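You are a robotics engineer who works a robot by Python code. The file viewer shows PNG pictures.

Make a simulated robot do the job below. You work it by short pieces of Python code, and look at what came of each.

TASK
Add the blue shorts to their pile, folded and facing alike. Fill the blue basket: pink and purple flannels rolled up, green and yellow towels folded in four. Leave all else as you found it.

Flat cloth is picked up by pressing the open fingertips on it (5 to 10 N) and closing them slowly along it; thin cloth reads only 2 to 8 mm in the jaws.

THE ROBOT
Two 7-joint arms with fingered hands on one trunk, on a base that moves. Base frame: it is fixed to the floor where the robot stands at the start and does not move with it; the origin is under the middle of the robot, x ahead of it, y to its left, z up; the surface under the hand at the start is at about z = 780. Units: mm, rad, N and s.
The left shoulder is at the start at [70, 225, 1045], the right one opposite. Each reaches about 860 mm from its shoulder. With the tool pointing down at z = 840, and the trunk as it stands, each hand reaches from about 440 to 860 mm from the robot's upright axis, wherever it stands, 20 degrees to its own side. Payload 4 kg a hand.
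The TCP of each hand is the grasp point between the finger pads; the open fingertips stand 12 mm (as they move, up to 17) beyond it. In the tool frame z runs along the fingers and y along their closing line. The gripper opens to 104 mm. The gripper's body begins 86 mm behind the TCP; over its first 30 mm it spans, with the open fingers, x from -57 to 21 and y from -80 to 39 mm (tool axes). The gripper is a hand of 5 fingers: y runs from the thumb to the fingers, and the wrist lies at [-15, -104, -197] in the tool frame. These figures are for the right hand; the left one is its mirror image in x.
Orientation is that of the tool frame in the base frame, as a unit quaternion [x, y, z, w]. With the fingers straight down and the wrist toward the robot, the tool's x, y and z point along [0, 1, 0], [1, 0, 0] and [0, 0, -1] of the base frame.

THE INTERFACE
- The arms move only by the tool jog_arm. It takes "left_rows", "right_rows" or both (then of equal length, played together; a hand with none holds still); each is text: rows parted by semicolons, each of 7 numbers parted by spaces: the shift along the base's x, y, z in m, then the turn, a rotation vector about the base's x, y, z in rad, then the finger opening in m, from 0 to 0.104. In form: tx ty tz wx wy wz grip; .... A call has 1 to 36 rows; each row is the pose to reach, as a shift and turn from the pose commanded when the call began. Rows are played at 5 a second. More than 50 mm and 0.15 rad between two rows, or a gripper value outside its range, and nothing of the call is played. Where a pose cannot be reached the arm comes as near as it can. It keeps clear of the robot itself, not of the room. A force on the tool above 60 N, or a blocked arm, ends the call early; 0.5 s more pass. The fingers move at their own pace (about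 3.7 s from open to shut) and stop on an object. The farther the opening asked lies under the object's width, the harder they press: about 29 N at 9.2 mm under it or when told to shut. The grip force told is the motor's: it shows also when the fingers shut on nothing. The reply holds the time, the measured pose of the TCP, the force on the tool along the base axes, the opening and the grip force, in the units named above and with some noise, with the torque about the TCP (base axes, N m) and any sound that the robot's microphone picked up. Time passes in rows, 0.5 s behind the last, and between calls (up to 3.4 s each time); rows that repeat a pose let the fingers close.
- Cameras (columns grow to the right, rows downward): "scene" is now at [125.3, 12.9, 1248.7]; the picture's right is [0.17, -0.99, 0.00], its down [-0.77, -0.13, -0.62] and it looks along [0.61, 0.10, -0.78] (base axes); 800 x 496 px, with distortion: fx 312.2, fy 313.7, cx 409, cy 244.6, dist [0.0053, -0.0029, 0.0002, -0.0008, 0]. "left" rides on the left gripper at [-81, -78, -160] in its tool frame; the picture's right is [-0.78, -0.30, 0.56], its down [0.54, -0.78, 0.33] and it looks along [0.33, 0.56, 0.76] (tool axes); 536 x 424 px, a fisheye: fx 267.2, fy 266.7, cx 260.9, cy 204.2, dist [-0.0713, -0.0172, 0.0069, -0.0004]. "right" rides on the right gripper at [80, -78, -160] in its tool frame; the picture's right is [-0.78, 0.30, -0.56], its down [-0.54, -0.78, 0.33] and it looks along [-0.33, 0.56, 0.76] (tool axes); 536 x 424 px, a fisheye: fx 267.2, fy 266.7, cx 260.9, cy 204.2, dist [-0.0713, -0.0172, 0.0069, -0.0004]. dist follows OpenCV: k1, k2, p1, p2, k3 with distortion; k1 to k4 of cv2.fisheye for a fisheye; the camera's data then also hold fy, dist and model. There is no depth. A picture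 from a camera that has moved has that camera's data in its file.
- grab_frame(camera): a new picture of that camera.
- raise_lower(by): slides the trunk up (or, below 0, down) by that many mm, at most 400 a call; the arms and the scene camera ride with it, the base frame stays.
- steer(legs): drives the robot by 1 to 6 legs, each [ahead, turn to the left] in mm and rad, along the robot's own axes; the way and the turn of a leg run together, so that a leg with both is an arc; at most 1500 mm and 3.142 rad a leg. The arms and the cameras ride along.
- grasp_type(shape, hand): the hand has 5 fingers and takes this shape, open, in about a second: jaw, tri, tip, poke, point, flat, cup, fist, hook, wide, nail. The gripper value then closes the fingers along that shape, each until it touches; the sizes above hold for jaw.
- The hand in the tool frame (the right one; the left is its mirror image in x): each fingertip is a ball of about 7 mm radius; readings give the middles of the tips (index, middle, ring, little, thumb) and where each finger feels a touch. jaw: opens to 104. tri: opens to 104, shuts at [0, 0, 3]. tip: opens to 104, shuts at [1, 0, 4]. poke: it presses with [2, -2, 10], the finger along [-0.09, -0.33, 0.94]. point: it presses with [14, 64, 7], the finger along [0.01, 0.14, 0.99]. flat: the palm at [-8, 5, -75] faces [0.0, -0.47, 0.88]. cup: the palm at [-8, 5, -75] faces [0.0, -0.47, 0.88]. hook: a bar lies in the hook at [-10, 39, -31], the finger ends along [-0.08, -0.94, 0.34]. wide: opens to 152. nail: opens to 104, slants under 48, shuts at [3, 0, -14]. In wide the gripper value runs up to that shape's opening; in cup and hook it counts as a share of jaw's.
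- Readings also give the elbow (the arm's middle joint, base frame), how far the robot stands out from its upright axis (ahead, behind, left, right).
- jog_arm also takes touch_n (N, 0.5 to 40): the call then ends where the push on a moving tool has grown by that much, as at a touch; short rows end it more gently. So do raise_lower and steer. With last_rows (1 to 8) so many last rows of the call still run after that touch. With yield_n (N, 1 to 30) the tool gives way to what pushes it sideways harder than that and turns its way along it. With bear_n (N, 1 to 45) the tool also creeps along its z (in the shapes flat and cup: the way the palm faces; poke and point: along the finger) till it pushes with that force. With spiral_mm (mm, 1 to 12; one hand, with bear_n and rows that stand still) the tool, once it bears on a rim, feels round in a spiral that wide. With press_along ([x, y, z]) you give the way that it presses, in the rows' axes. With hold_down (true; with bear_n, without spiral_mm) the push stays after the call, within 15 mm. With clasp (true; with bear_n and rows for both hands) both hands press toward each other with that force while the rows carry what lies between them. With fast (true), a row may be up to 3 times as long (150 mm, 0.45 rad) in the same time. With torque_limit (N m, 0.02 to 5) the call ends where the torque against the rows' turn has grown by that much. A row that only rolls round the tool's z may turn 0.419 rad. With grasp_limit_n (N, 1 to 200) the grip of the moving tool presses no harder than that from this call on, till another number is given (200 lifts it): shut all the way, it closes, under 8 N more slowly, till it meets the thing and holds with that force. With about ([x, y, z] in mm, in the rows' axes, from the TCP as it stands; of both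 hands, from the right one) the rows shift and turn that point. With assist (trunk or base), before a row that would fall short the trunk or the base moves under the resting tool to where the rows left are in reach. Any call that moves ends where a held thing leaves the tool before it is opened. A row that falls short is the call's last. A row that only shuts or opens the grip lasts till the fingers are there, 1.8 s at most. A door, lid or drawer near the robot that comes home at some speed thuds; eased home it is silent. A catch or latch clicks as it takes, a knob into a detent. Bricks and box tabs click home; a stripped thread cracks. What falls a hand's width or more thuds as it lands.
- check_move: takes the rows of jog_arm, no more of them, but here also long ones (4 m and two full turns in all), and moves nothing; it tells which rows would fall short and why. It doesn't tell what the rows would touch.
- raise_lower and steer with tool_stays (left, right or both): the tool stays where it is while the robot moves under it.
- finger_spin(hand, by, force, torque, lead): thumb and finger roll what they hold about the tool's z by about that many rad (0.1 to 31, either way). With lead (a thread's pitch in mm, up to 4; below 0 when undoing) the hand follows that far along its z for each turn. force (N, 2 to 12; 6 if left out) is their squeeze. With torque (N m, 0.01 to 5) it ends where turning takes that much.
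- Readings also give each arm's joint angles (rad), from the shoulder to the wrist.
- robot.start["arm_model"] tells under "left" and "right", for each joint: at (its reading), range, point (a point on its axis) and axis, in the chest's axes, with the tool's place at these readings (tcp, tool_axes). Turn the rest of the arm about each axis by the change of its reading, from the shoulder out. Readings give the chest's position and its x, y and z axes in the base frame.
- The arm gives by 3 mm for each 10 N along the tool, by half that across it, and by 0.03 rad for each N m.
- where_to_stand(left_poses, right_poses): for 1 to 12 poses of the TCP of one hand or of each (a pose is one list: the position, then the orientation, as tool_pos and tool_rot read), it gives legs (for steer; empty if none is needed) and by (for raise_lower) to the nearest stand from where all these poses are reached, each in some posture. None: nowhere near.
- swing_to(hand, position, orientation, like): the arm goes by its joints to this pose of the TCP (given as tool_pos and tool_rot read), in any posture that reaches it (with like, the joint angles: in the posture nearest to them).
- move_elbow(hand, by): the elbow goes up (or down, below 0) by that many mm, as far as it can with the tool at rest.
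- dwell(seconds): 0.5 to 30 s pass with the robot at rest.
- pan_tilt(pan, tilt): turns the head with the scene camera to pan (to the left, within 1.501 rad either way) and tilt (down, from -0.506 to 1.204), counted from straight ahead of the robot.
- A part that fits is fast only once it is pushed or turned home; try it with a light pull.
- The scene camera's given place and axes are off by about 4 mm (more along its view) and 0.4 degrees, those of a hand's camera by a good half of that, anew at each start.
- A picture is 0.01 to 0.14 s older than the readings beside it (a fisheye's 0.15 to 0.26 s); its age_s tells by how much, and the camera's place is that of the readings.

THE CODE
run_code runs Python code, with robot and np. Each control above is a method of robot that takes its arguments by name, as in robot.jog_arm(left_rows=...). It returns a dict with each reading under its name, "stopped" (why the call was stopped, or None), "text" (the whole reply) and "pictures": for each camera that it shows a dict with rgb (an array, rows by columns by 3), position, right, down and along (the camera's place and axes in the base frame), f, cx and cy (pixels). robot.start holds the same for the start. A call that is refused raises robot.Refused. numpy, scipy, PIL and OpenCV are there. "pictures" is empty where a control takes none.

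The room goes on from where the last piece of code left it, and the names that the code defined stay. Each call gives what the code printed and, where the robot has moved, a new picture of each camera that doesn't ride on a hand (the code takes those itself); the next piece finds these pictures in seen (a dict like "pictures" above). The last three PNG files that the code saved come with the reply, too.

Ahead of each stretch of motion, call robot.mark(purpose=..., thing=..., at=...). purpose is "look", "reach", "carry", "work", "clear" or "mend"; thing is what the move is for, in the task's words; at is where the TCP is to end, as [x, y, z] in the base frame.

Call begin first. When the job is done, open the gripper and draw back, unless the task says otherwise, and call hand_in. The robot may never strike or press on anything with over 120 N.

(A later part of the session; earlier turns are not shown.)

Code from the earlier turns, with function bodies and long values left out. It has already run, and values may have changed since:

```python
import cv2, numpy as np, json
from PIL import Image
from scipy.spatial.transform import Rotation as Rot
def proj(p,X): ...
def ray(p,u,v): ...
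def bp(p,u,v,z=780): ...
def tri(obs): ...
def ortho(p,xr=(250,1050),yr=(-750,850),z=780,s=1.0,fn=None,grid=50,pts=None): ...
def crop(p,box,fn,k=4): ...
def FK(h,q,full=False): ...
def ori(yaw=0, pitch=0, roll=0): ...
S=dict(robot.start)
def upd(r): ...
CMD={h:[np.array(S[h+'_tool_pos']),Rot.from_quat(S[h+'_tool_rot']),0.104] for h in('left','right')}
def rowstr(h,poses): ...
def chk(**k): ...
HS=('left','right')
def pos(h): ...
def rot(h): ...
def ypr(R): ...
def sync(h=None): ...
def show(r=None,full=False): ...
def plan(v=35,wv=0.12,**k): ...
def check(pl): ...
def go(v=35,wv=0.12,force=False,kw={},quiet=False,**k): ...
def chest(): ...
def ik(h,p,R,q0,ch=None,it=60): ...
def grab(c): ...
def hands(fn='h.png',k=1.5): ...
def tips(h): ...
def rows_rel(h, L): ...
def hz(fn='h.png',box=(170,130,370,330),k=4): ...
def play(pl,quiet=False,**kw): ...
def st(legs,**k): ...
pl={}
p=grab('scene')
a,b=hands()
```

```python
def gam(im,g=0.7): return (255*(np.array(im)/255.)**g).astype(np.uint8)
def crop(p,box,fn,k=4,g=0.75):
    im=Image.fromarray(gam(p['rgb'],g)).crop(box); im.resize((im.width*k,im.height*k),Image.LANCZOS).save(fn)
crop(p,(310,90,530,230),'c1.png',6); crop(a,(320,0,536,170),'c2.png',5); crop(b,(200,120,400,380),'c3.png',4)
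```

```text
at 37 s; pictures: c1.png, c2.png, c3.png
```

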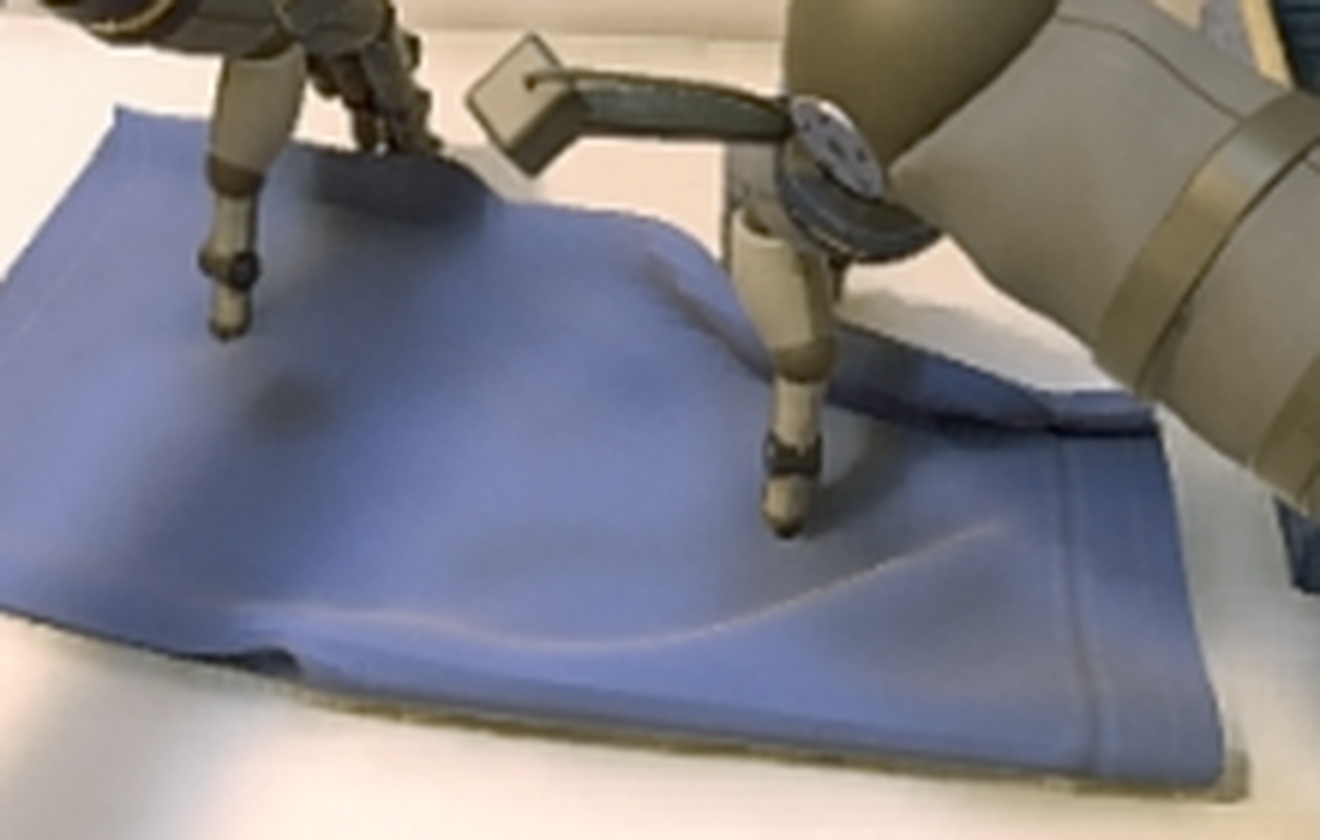

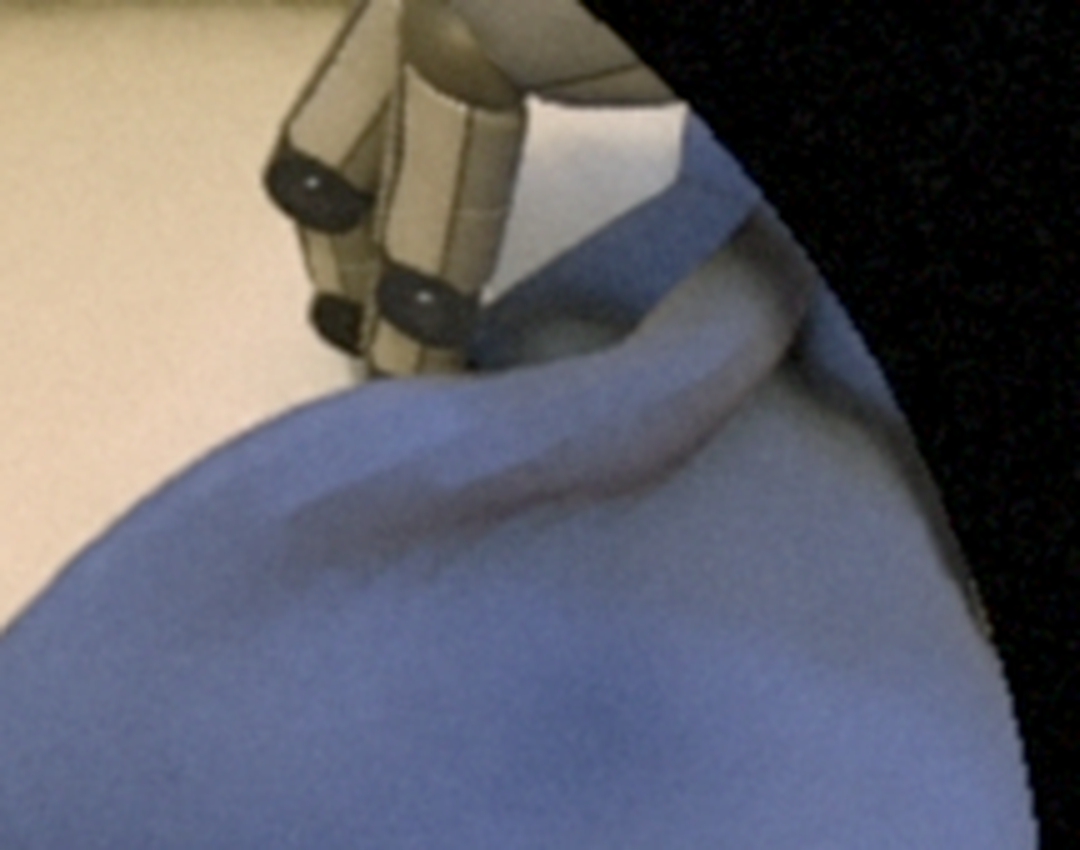

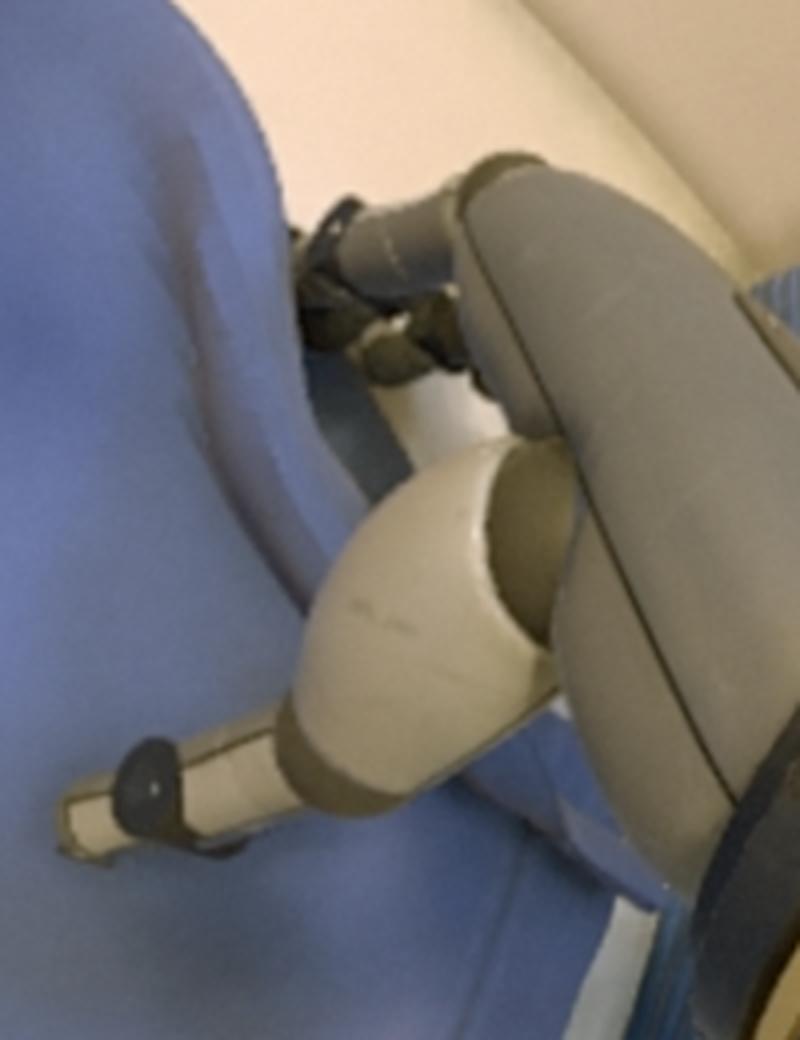

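```python
def via(P,yaw,pitch,roll,g,tip='thumb',h='right'):
    s=1 if h=='right' else -1
    t={'thumb':np.array([0,-(g/2+7),3.5]),'index':np.array([6*s,g/2+7,3.5]),'mid':np.array([-2.5*s,g/2+7,3.7])}[tip]
    return (*(np.array(P,float)-ori(yaw,pitch,roll).apply(t)),yaw,pitch,roll,g)
go(v=14,wv=0.1,right=[via((700,-4,800),14,8,0,92),via((782,18,798),35,16,0,62),via((772,-45,797.5),35,16,-5,52),via((762,-95,797.5),35,16,-10,50),via((764,-122,798),35,16,-12,50)])
p=grab('scene'); ortho(p,xr=(450,1000),yr=(-250,450),s=1.6,z=787,fn='o1.png'); a,b=hands(); print(tips('left'),tips('right'))
```

```text
> right joints allow a turn about the tool's z of: [2.094, -1.047]
left [822.6 177.9 793.1] ypr [-28.   2.  -0.] w 91.8 gf 0.1 F [-1.9, 3.2, 2.9] q [ 1.25  0.24 -0.73  0.62  0.98 -1.07 -0.34]
right [ 787.9 -104.7  808.9] ypr [ 35.  16. -12.] w 50.2 gf 0.1 F [-1.1, -0.6, 0.2] q [ 1.18  0.46 -1.13  1.26  0.83 -0.8   0.16]
t 43.3 base [45.7, -0.2, 0.001] chest z 1044.4
[[870. 145. 791.]
 [880. 160. 791.]
 [888. 174. 795.]
 [893. 189. 814.]
 [772. 204. 791.]] [[ 812.  -82.  814.]
 [ 820.  -96.  816.]
 [ 828. -110.  823.]
 [ 833. -121.  838.]
 [ 763. -123.  797.]]
at 44 s; pictures: scene, o1.png, h.png
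```

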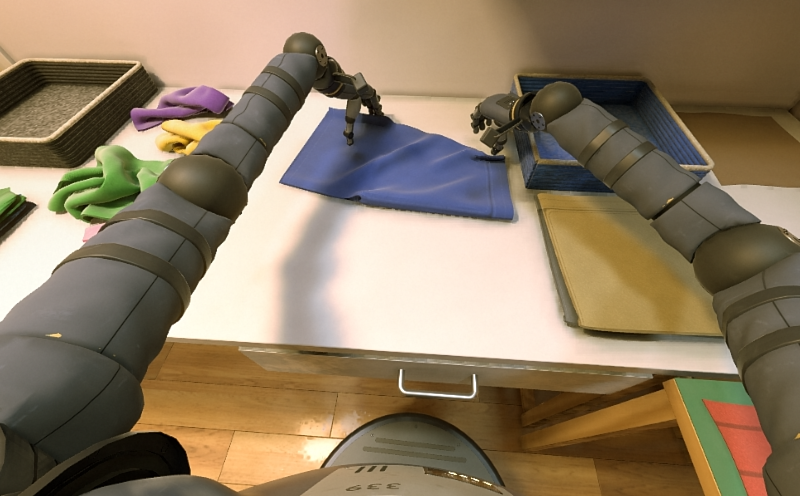

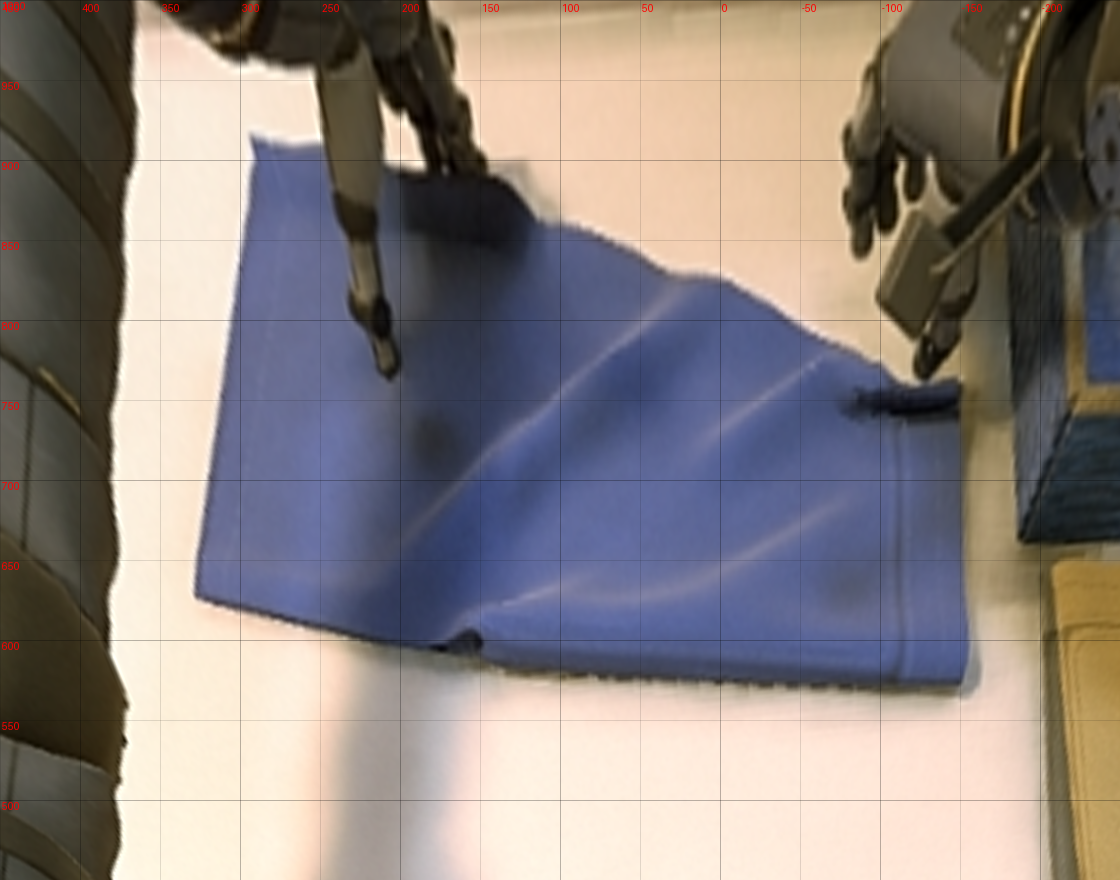

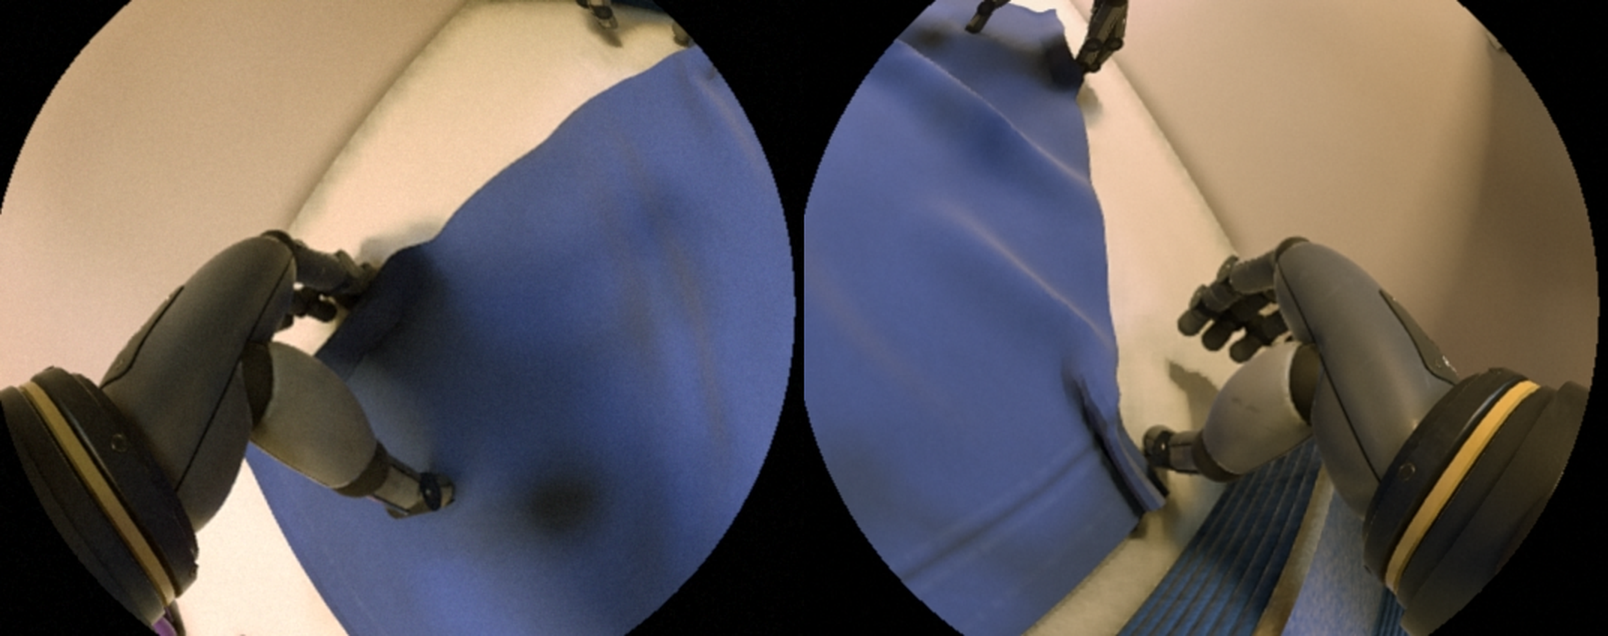

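```python
def toB(w,base):
    """waypoint in world, if the base stood at base=(x,y,heading) -> equivalent waypoint for the present base"""
    bx,by,bh=S['robot x, y, heading']
    d=Rot.from_euler('z',bh-base[2]).apply([w[0]-base[0],w[1]-base[1],0])
    return (bx+d[0],by+d[1],w[2]-(base[3] if len(base)>3 else 0),w[3]+np.degrees(bh-base[2]),*w[4:])
def chkw(base=None,**k):
    a={}
    for h,L in k.items():
        L=[toB(w,base) if base is not None else w for w in L]
        a[h+'_rows']=rowstr(h,[(np.array(w[:3]),ori(*w[3:6]),0.03) for w in L])
    return '\n'.join(l for l in robot.check_move(**a)['text'].split('\n') if 'fingertips at' not in l)
for yl,yr in((-75,75),(-60,60),(-70,55)):
  for hd in (0.3,0.4):
    print(yl,yr,hd,chkw((46,0,hd),left=[(591,-117,860,yl,0,0),(591,-117,797,yl,0,0),(596,-40,940,yl+10,0,0),(605,120,990,yl+25,0,0),(615,240,930,yl+35,0,0),(620,313,815,yl+40,0,0)],
       right=[(735,-113,860,yr,0,0),(735,-113,797,yr,0,0),(740,-45,940,yr,0,0),(750,110,990,yr,5,0),(760,230,930,yr,10,0),(765,301,815,yr,15,0)]))
crop(b,(130,220,290,380),'c3.png',6)
ortho(b,xr=(550,850),yr=(-200,100),s=3,z=788,fn='o2.png');
```

```text
-75 75 0.3 right hand would fall short: row 6 (row 6: the arm is stretched; short by 77.0 mm and 0.052 rad; no clear posture reaches the last pose from here; it does with the base 100.0 mm ahead and 0.0 to the left; with assist the robot looks for a place from which the rows are in reach)
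-75 75 0.4 left hand would fall short: row 1, 2, 3 (row 1: the arm would meet the robot's body; short by 25.0 mm and 0.052 rad; another posture of the arm reaches the last pose; with assist the robot looks for a place from which the rows are in reach)
-60 60 0.3 every row is in reach
-60 60 0.4 left hand would fall short: row 1, 2 (row 1: the arm would meet the robot's body; short by 6.0 mm and 0.017 rad; another posture of the arm reaches the last pose; with assist the robot looks for a place from which the rows are in reach)
-70 55 0.3 every row is in reach
-70 55 0.4 left hand would fall short: row 1, 2 (row 1: the arm would meet the robot's body; short by 19.0 mm and 0.035 rad; another posture of the arm reaches the last pose; with assist the robot looks for a place from which the rows are in reach)
at 46 s; pictures: scene, c3.png, o2.png
```

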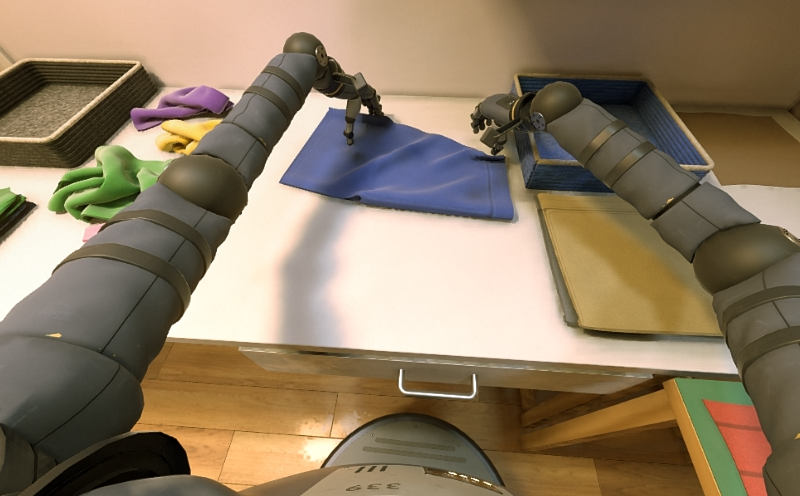

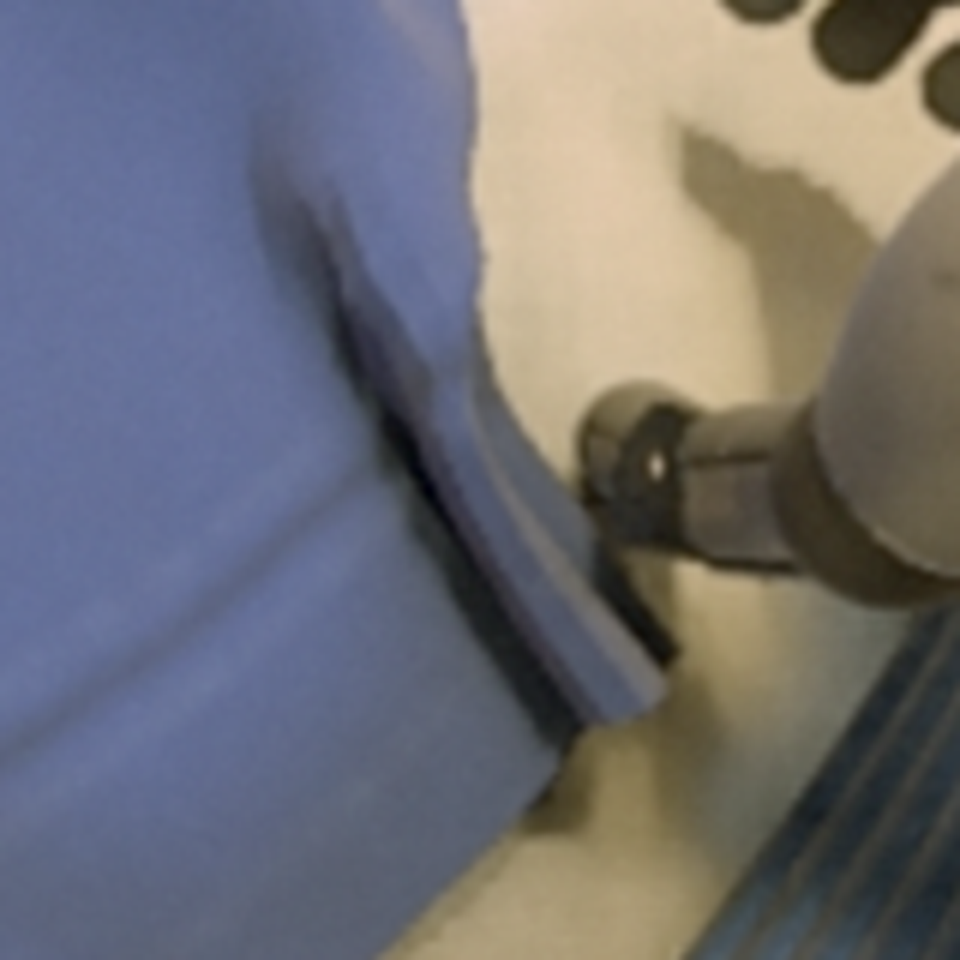

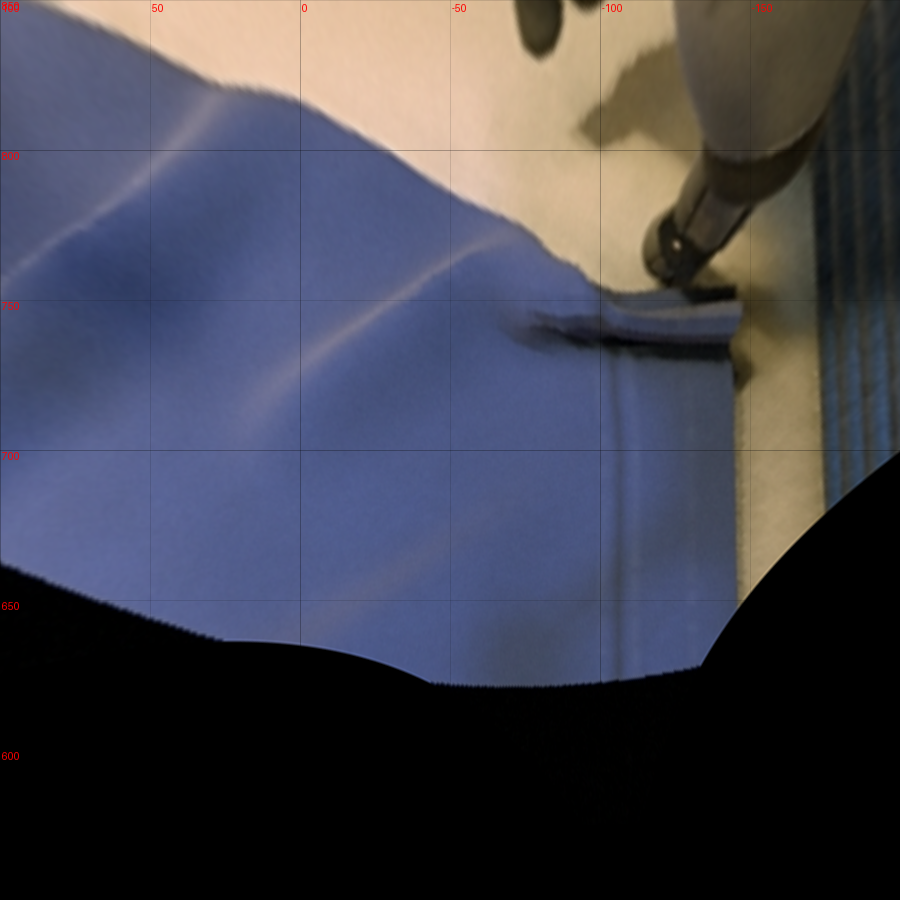

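```python
robot.mark(purpose="reach",thing="blue shorts",at=[595,-113,825])
go(v=[8,36,36],wv=0.12,left=[(838,170,812,-28,6,0,97),(770,110,880,-40,3,0,70),(595,-113,845,-62,0,0,46)],right=[(790,-104,822,37,15,-10,50),(765,-108,850,45,8,-5,48),(728,-116,845,56,0,0,46)],quiet=True)
r=st([[0,0.3]],tool_stays='both')
upd(robot.pan_tilt(pan=-0.1,tilt=0.95))
p=grab('scene'); a,b=hands()
ortho(a,xr=(500,800),yr=(-220,80),s=2.5,z=787,fn='o1.png',pts=tips('left'));
ortho(b,xr=(550,850),yr=(-220,80),s=2.5,z=787,fn='o2.png',pts=tips('right'));
```

```text
left [ 596.2 -114.5  842.5] ypr [-62.   0.  -0.] w 47.1 gf 0.0 F [-0.9, 1.2, 1.3] q [ 1.19 -0.35 -1.    1.06  1.01 -1.3  -0.22]
right [ 729.2 -117.2  845.1] ypr [56.  0. -0.] w 46.8 gf 0.2 F [0.2, 0.2, 1.1] q [ 1.18  0.97 -0.98  1.45  1.5  -1.18 -0.31]
t 53.5 base [46.0, 0.8, 0.297] chest z 1044.8
at 55 s; pictures: scene, h.png, o1.png, o2.png
```

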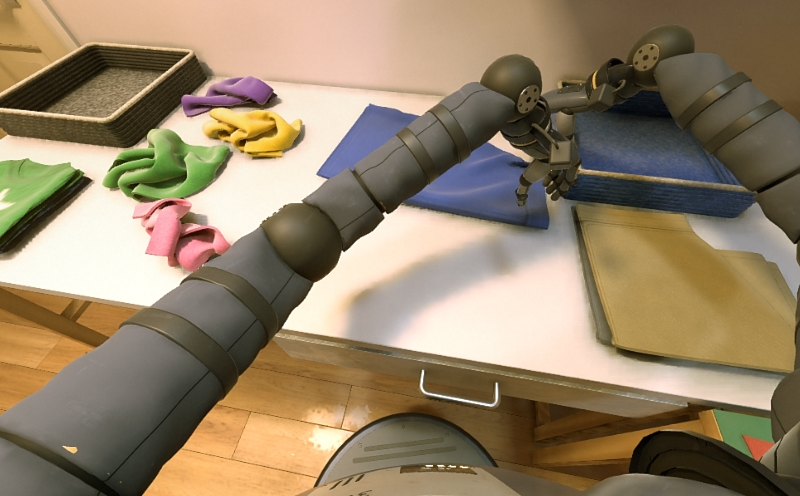

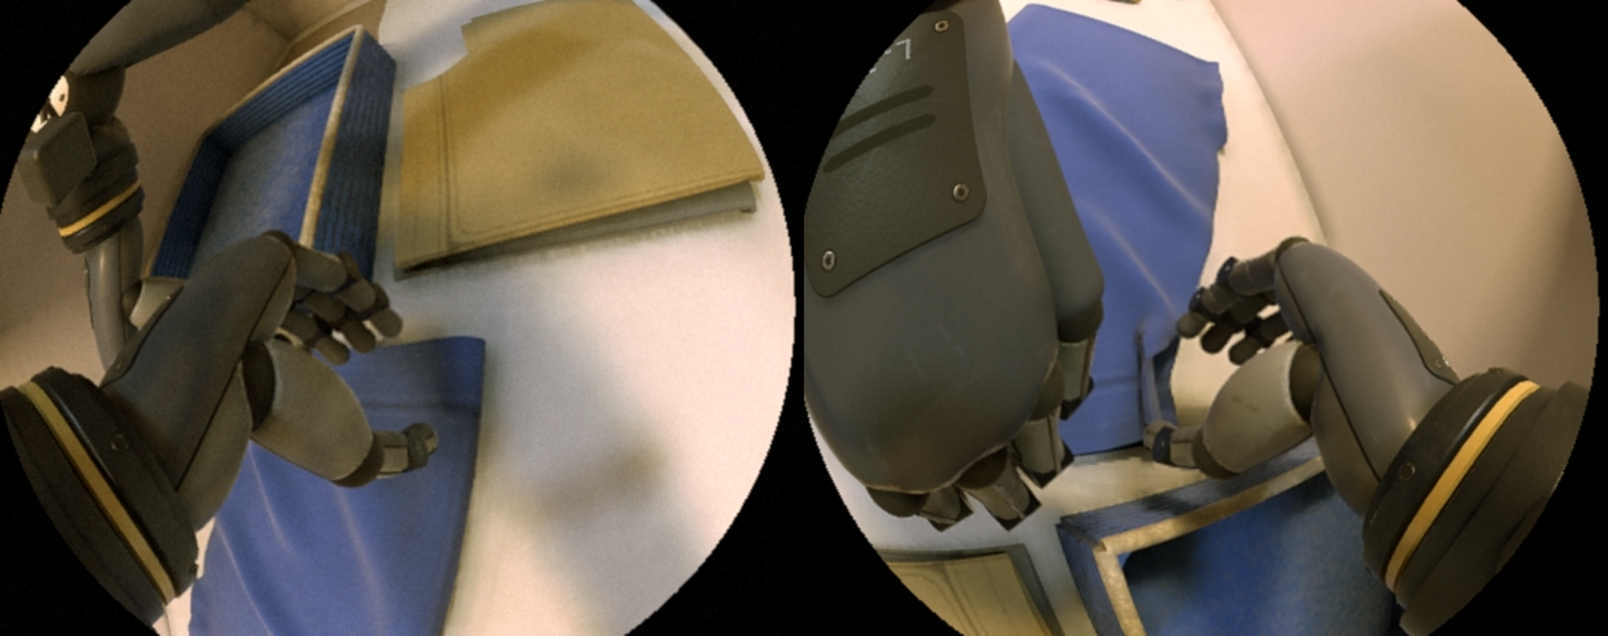

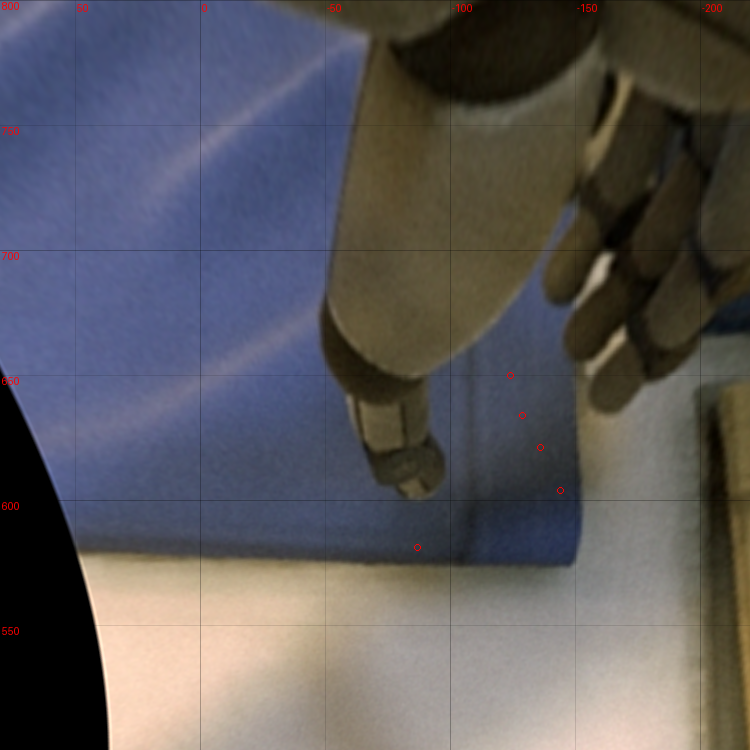

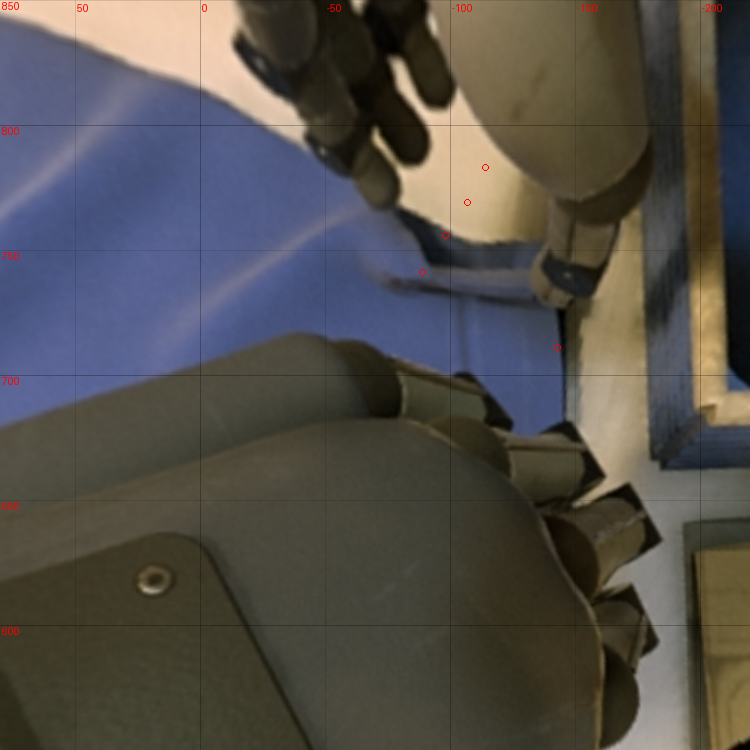

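```python
def pinch(hs,bear=7,w0=None,wait=5,step=6):
    pl={}
    w0=w0 or max(CMD[h][2] for h in hs)*1000
    n=int(np.ceil(w0/step))
    for h in hs:
        g0=CMD[h][2]*1000
        pl[h]=rows_rel(h,[(0,0,0,g0)]*wait+[(0,0,0,g0*(1-(i+1)/n)) for i in range(n)]+[(0,0,0,0)]*2)
    return play(pl,bear_n=bear)
go(v=15,left=[(598,-115,806,-62,0,0,46)],right=[(727,-111,807,56,0,0,46)],quiet=True)
r=pinch(HS,7)
print(S['left_fingertips'],S['right_fingertips'])
a,b=hz()
```

```text
STOPPED: stopped in row 15 (left hand): the held thing left the tool; the commanded pose is now the measured one
  > left_mean force: [0.57, -0.3, 5.27]
  > right_mean force: [-0.27, -0.08, 5.41]
  > left joints allow a turn about the tool's z of: [0.175, -0.698]
  > right joints allow a turn about the tool's z of: [1.396, -1.396]
  > stopped in row 15 (left hand): the held thing left the tool; the commanded pose is now the measured one
left [ 597.2 -117.1  794.9] ypr [-62.   1.   0.] w 0.0 gf 0.2 F [-1.2, -0.8, 5.1] q [ 1.16 -0.31 -1.12  1.03  1.06 -1.17 -0.23]
right [ 725.6 -109.5  796.3] ypr [56.  1. -0.] w 7.8 gf 29.4 F [-1.3, -0.5, 2.3] q [ 1.08  0.96 -1.    1.45  1.48 -1.07 -0.32]
t 61.5 base [45.9, 0.8, 0.297] chest z 1044.7
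[[-6.4, 4.8, 4.1], [11.6, 5.7, 4.5], [27.2, 3.8, 1.5], [42.6, 3.3, -12.1], [0.9, 10.8, -2.2]] [[2.0, 14.3, 4.5], [-12.1, 9.5, 1.5], [-28.4, 7.0, -0.4], [-42.7, 8.3, -12.3], [0.6, -0.4, -0.4]]
at 61 s; pictures: scene, h.png
```

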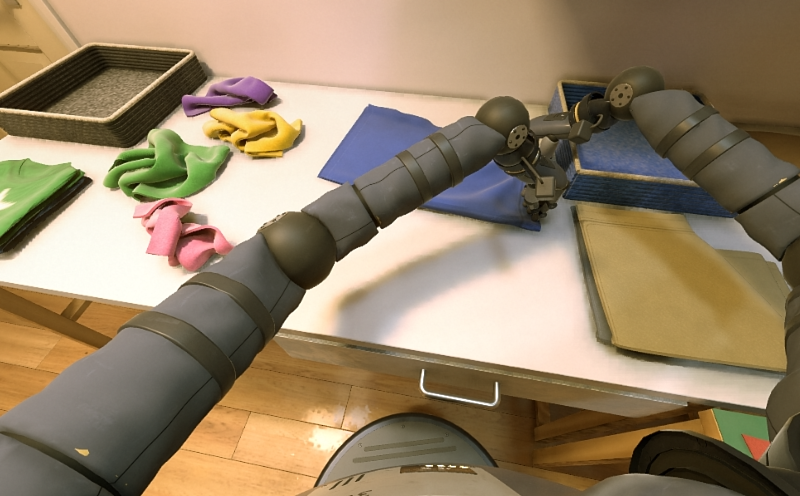

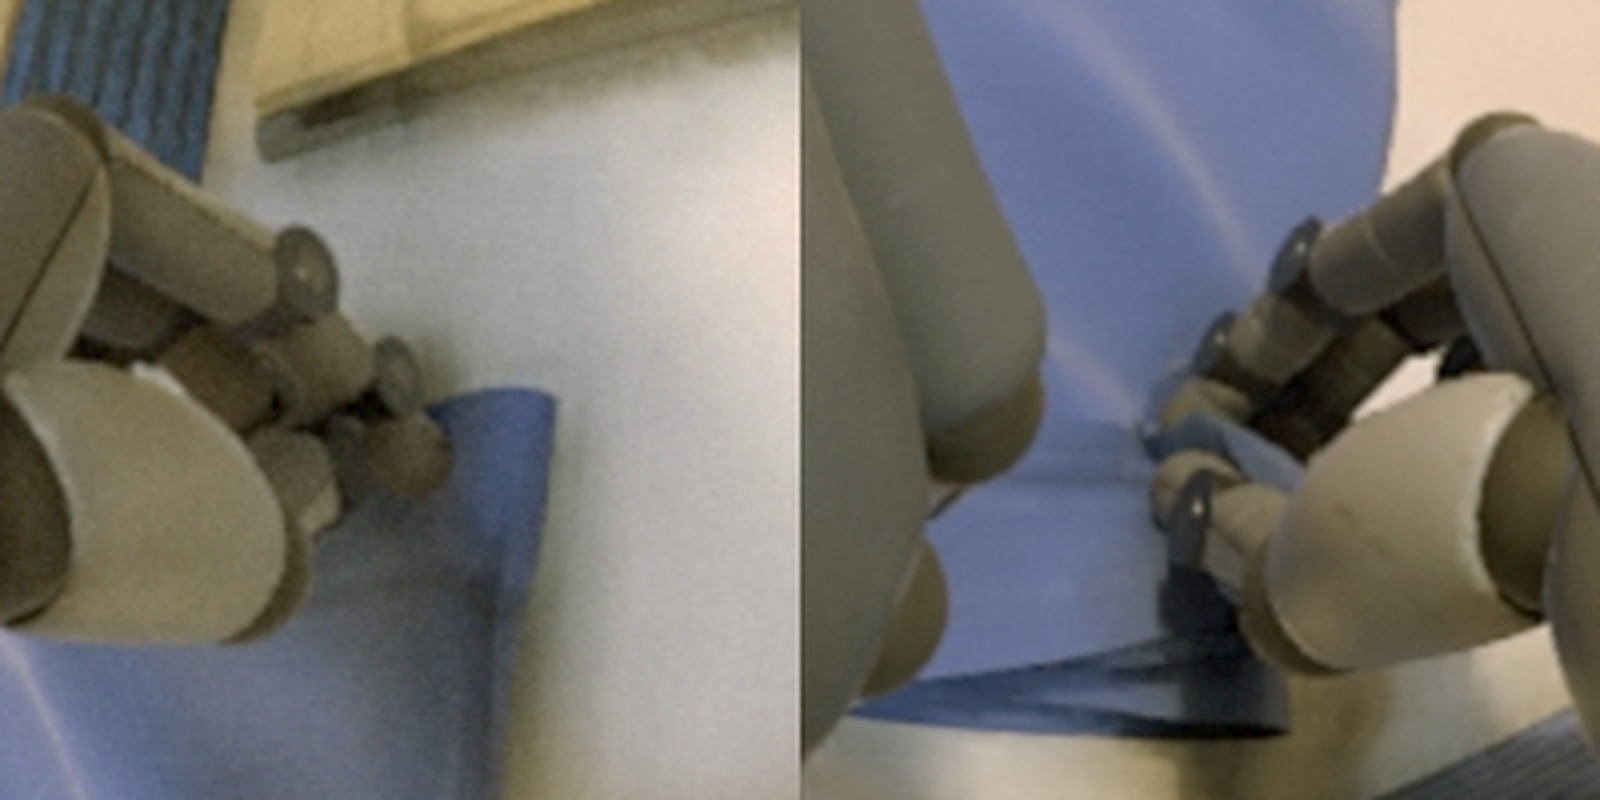

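```python
robot.mark(purpose="mend",thing="blue shorts",at=[585,-100,835])
go(v=8,left=[(596,-116,812,-60,0,0,10),(578,-100,838,-45,0,0,46)],right=[(726,-108,806,56,0,0,0),(726,-104,826,56,0,0,0)])
p=grab('scene'); a,b=hands(); crop(b,(150,170,330,380),'c3.png',5); crop(p,(430,110,610,250),'c1.png',6)
```

```text
> left joints allow a turn about the tool's z of: [0.873, -0.873]
  > right joints allow a turn about the tool's z of: [3.316, -1.396]
left [579.3 -99.1 837. ] ypr [-45.  -0.  -0.] w 45.0 gf 0.1 F [-0.2, 0.8, 0.2] q [ 1.38 -0.18 -1.37  1.3   1.1  -1.14  0.39]
right [ 727.3 -104.9  823.9] ypr [56. -0.  0.] w 3.1 gf 28.9 F [-1.3, -1.3, -0.4] q [ 1.15  0.94 -0.99  1.45  1.48 -1.14 -0.29]
t 63.4 base [46.0, 0.8, 0.297] chest z 1043.8
at 63 s; pictures: scene, h.png, c3.png, c1.png
```

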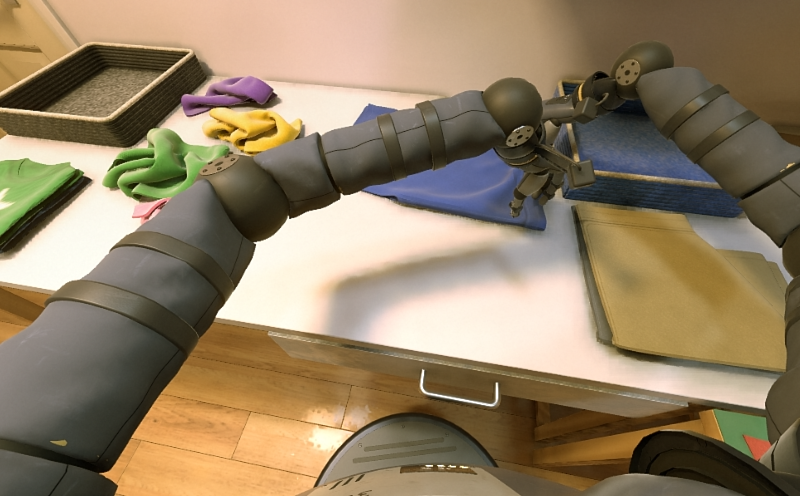

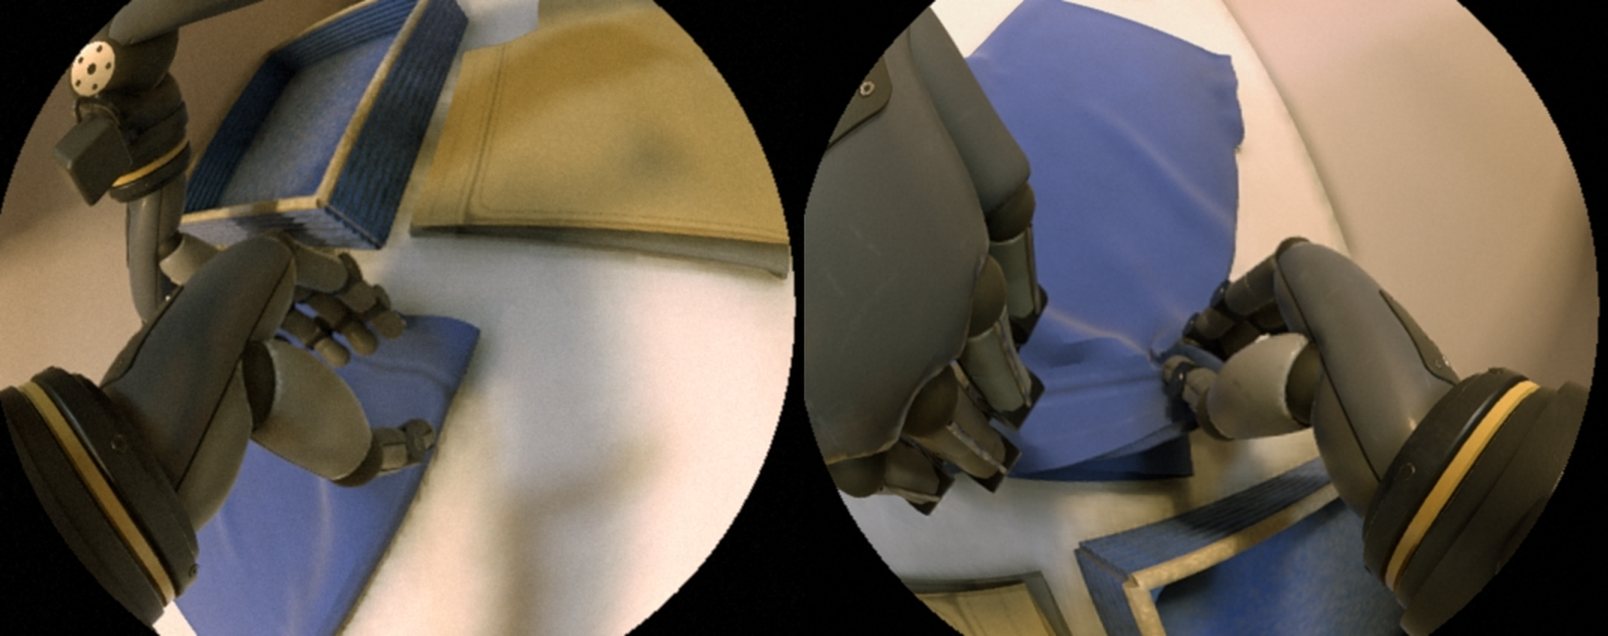

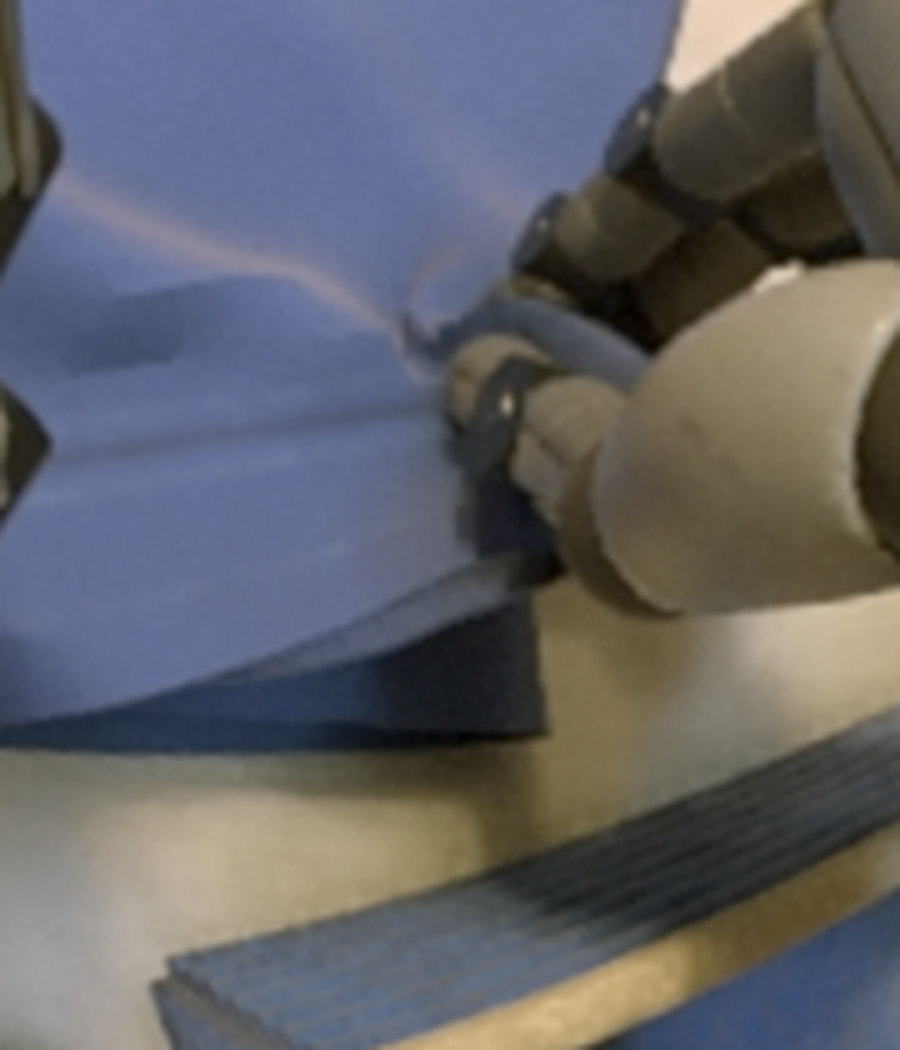

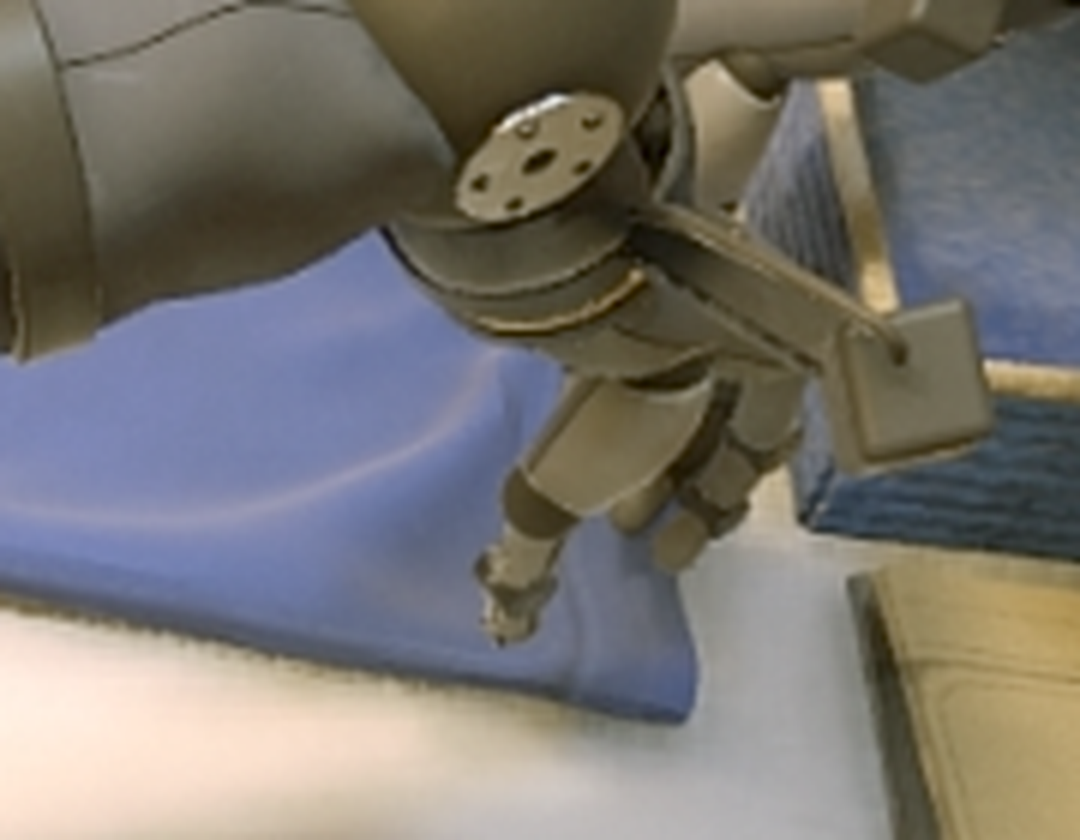

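```python
print('lower corner',bp(b,(1190-804)/1.5,477/1.5,783),'edge',bp(b,(1080-804)/1.5,481/1.5,783))
go(v=6,right=[(738,-108,806,58,0,0,0),(738,-108,805,60,0,0,22),(730,-104,822,72,0,0,64)],left=[(579,-100,832,-44,0,0,46),(583,-102,826,-38,0,0,48),(586,-103,822,-35,0,0,50)])
p=grab('scene'); a,b=hands()
ortho(a,xr=(500,800),yr=(-220,80),s=2.5,z=787,fn='o1.png',pts=tips('left'));
ortho(b,xr=(550,850),yr=(-220,80),s=2.5,z=785,fn='o2.png',pts=tips('right'));
```

```text
lower corner [ 741.67494268 -157.54494338  783.        ] edge [ 675.67806067 -146.97283987  783.        ]
  > left joints allow a turn about the tool's z of: [1.047, -0.698]
  > right joints allow a turn about the tool's z of: [3.491, -1.047]
left [ 585.4 -103.2  821.6] ypr [-35.  -0.  -0.] w 49.3 gf 0.1 F [0.4, 0.4, 0.8] q [ 1.46 -0.2  -1.52  1.29  1.08 -1.08  0.66]
right [ 730.7 -103.3  822.6] ypr [72.  0. -0.] w 59.8 gf 0.1 F [0.4, -1.0, 0.4] q [ 1.16  0.87 -0.96  1.29  1.63 -1.25 -0.68]
t 65.5 base [46.0, 0.8, 0.297] chest z 1043.4
at 65 s; pictures: scene, h.png, o1.png, o2.png
```

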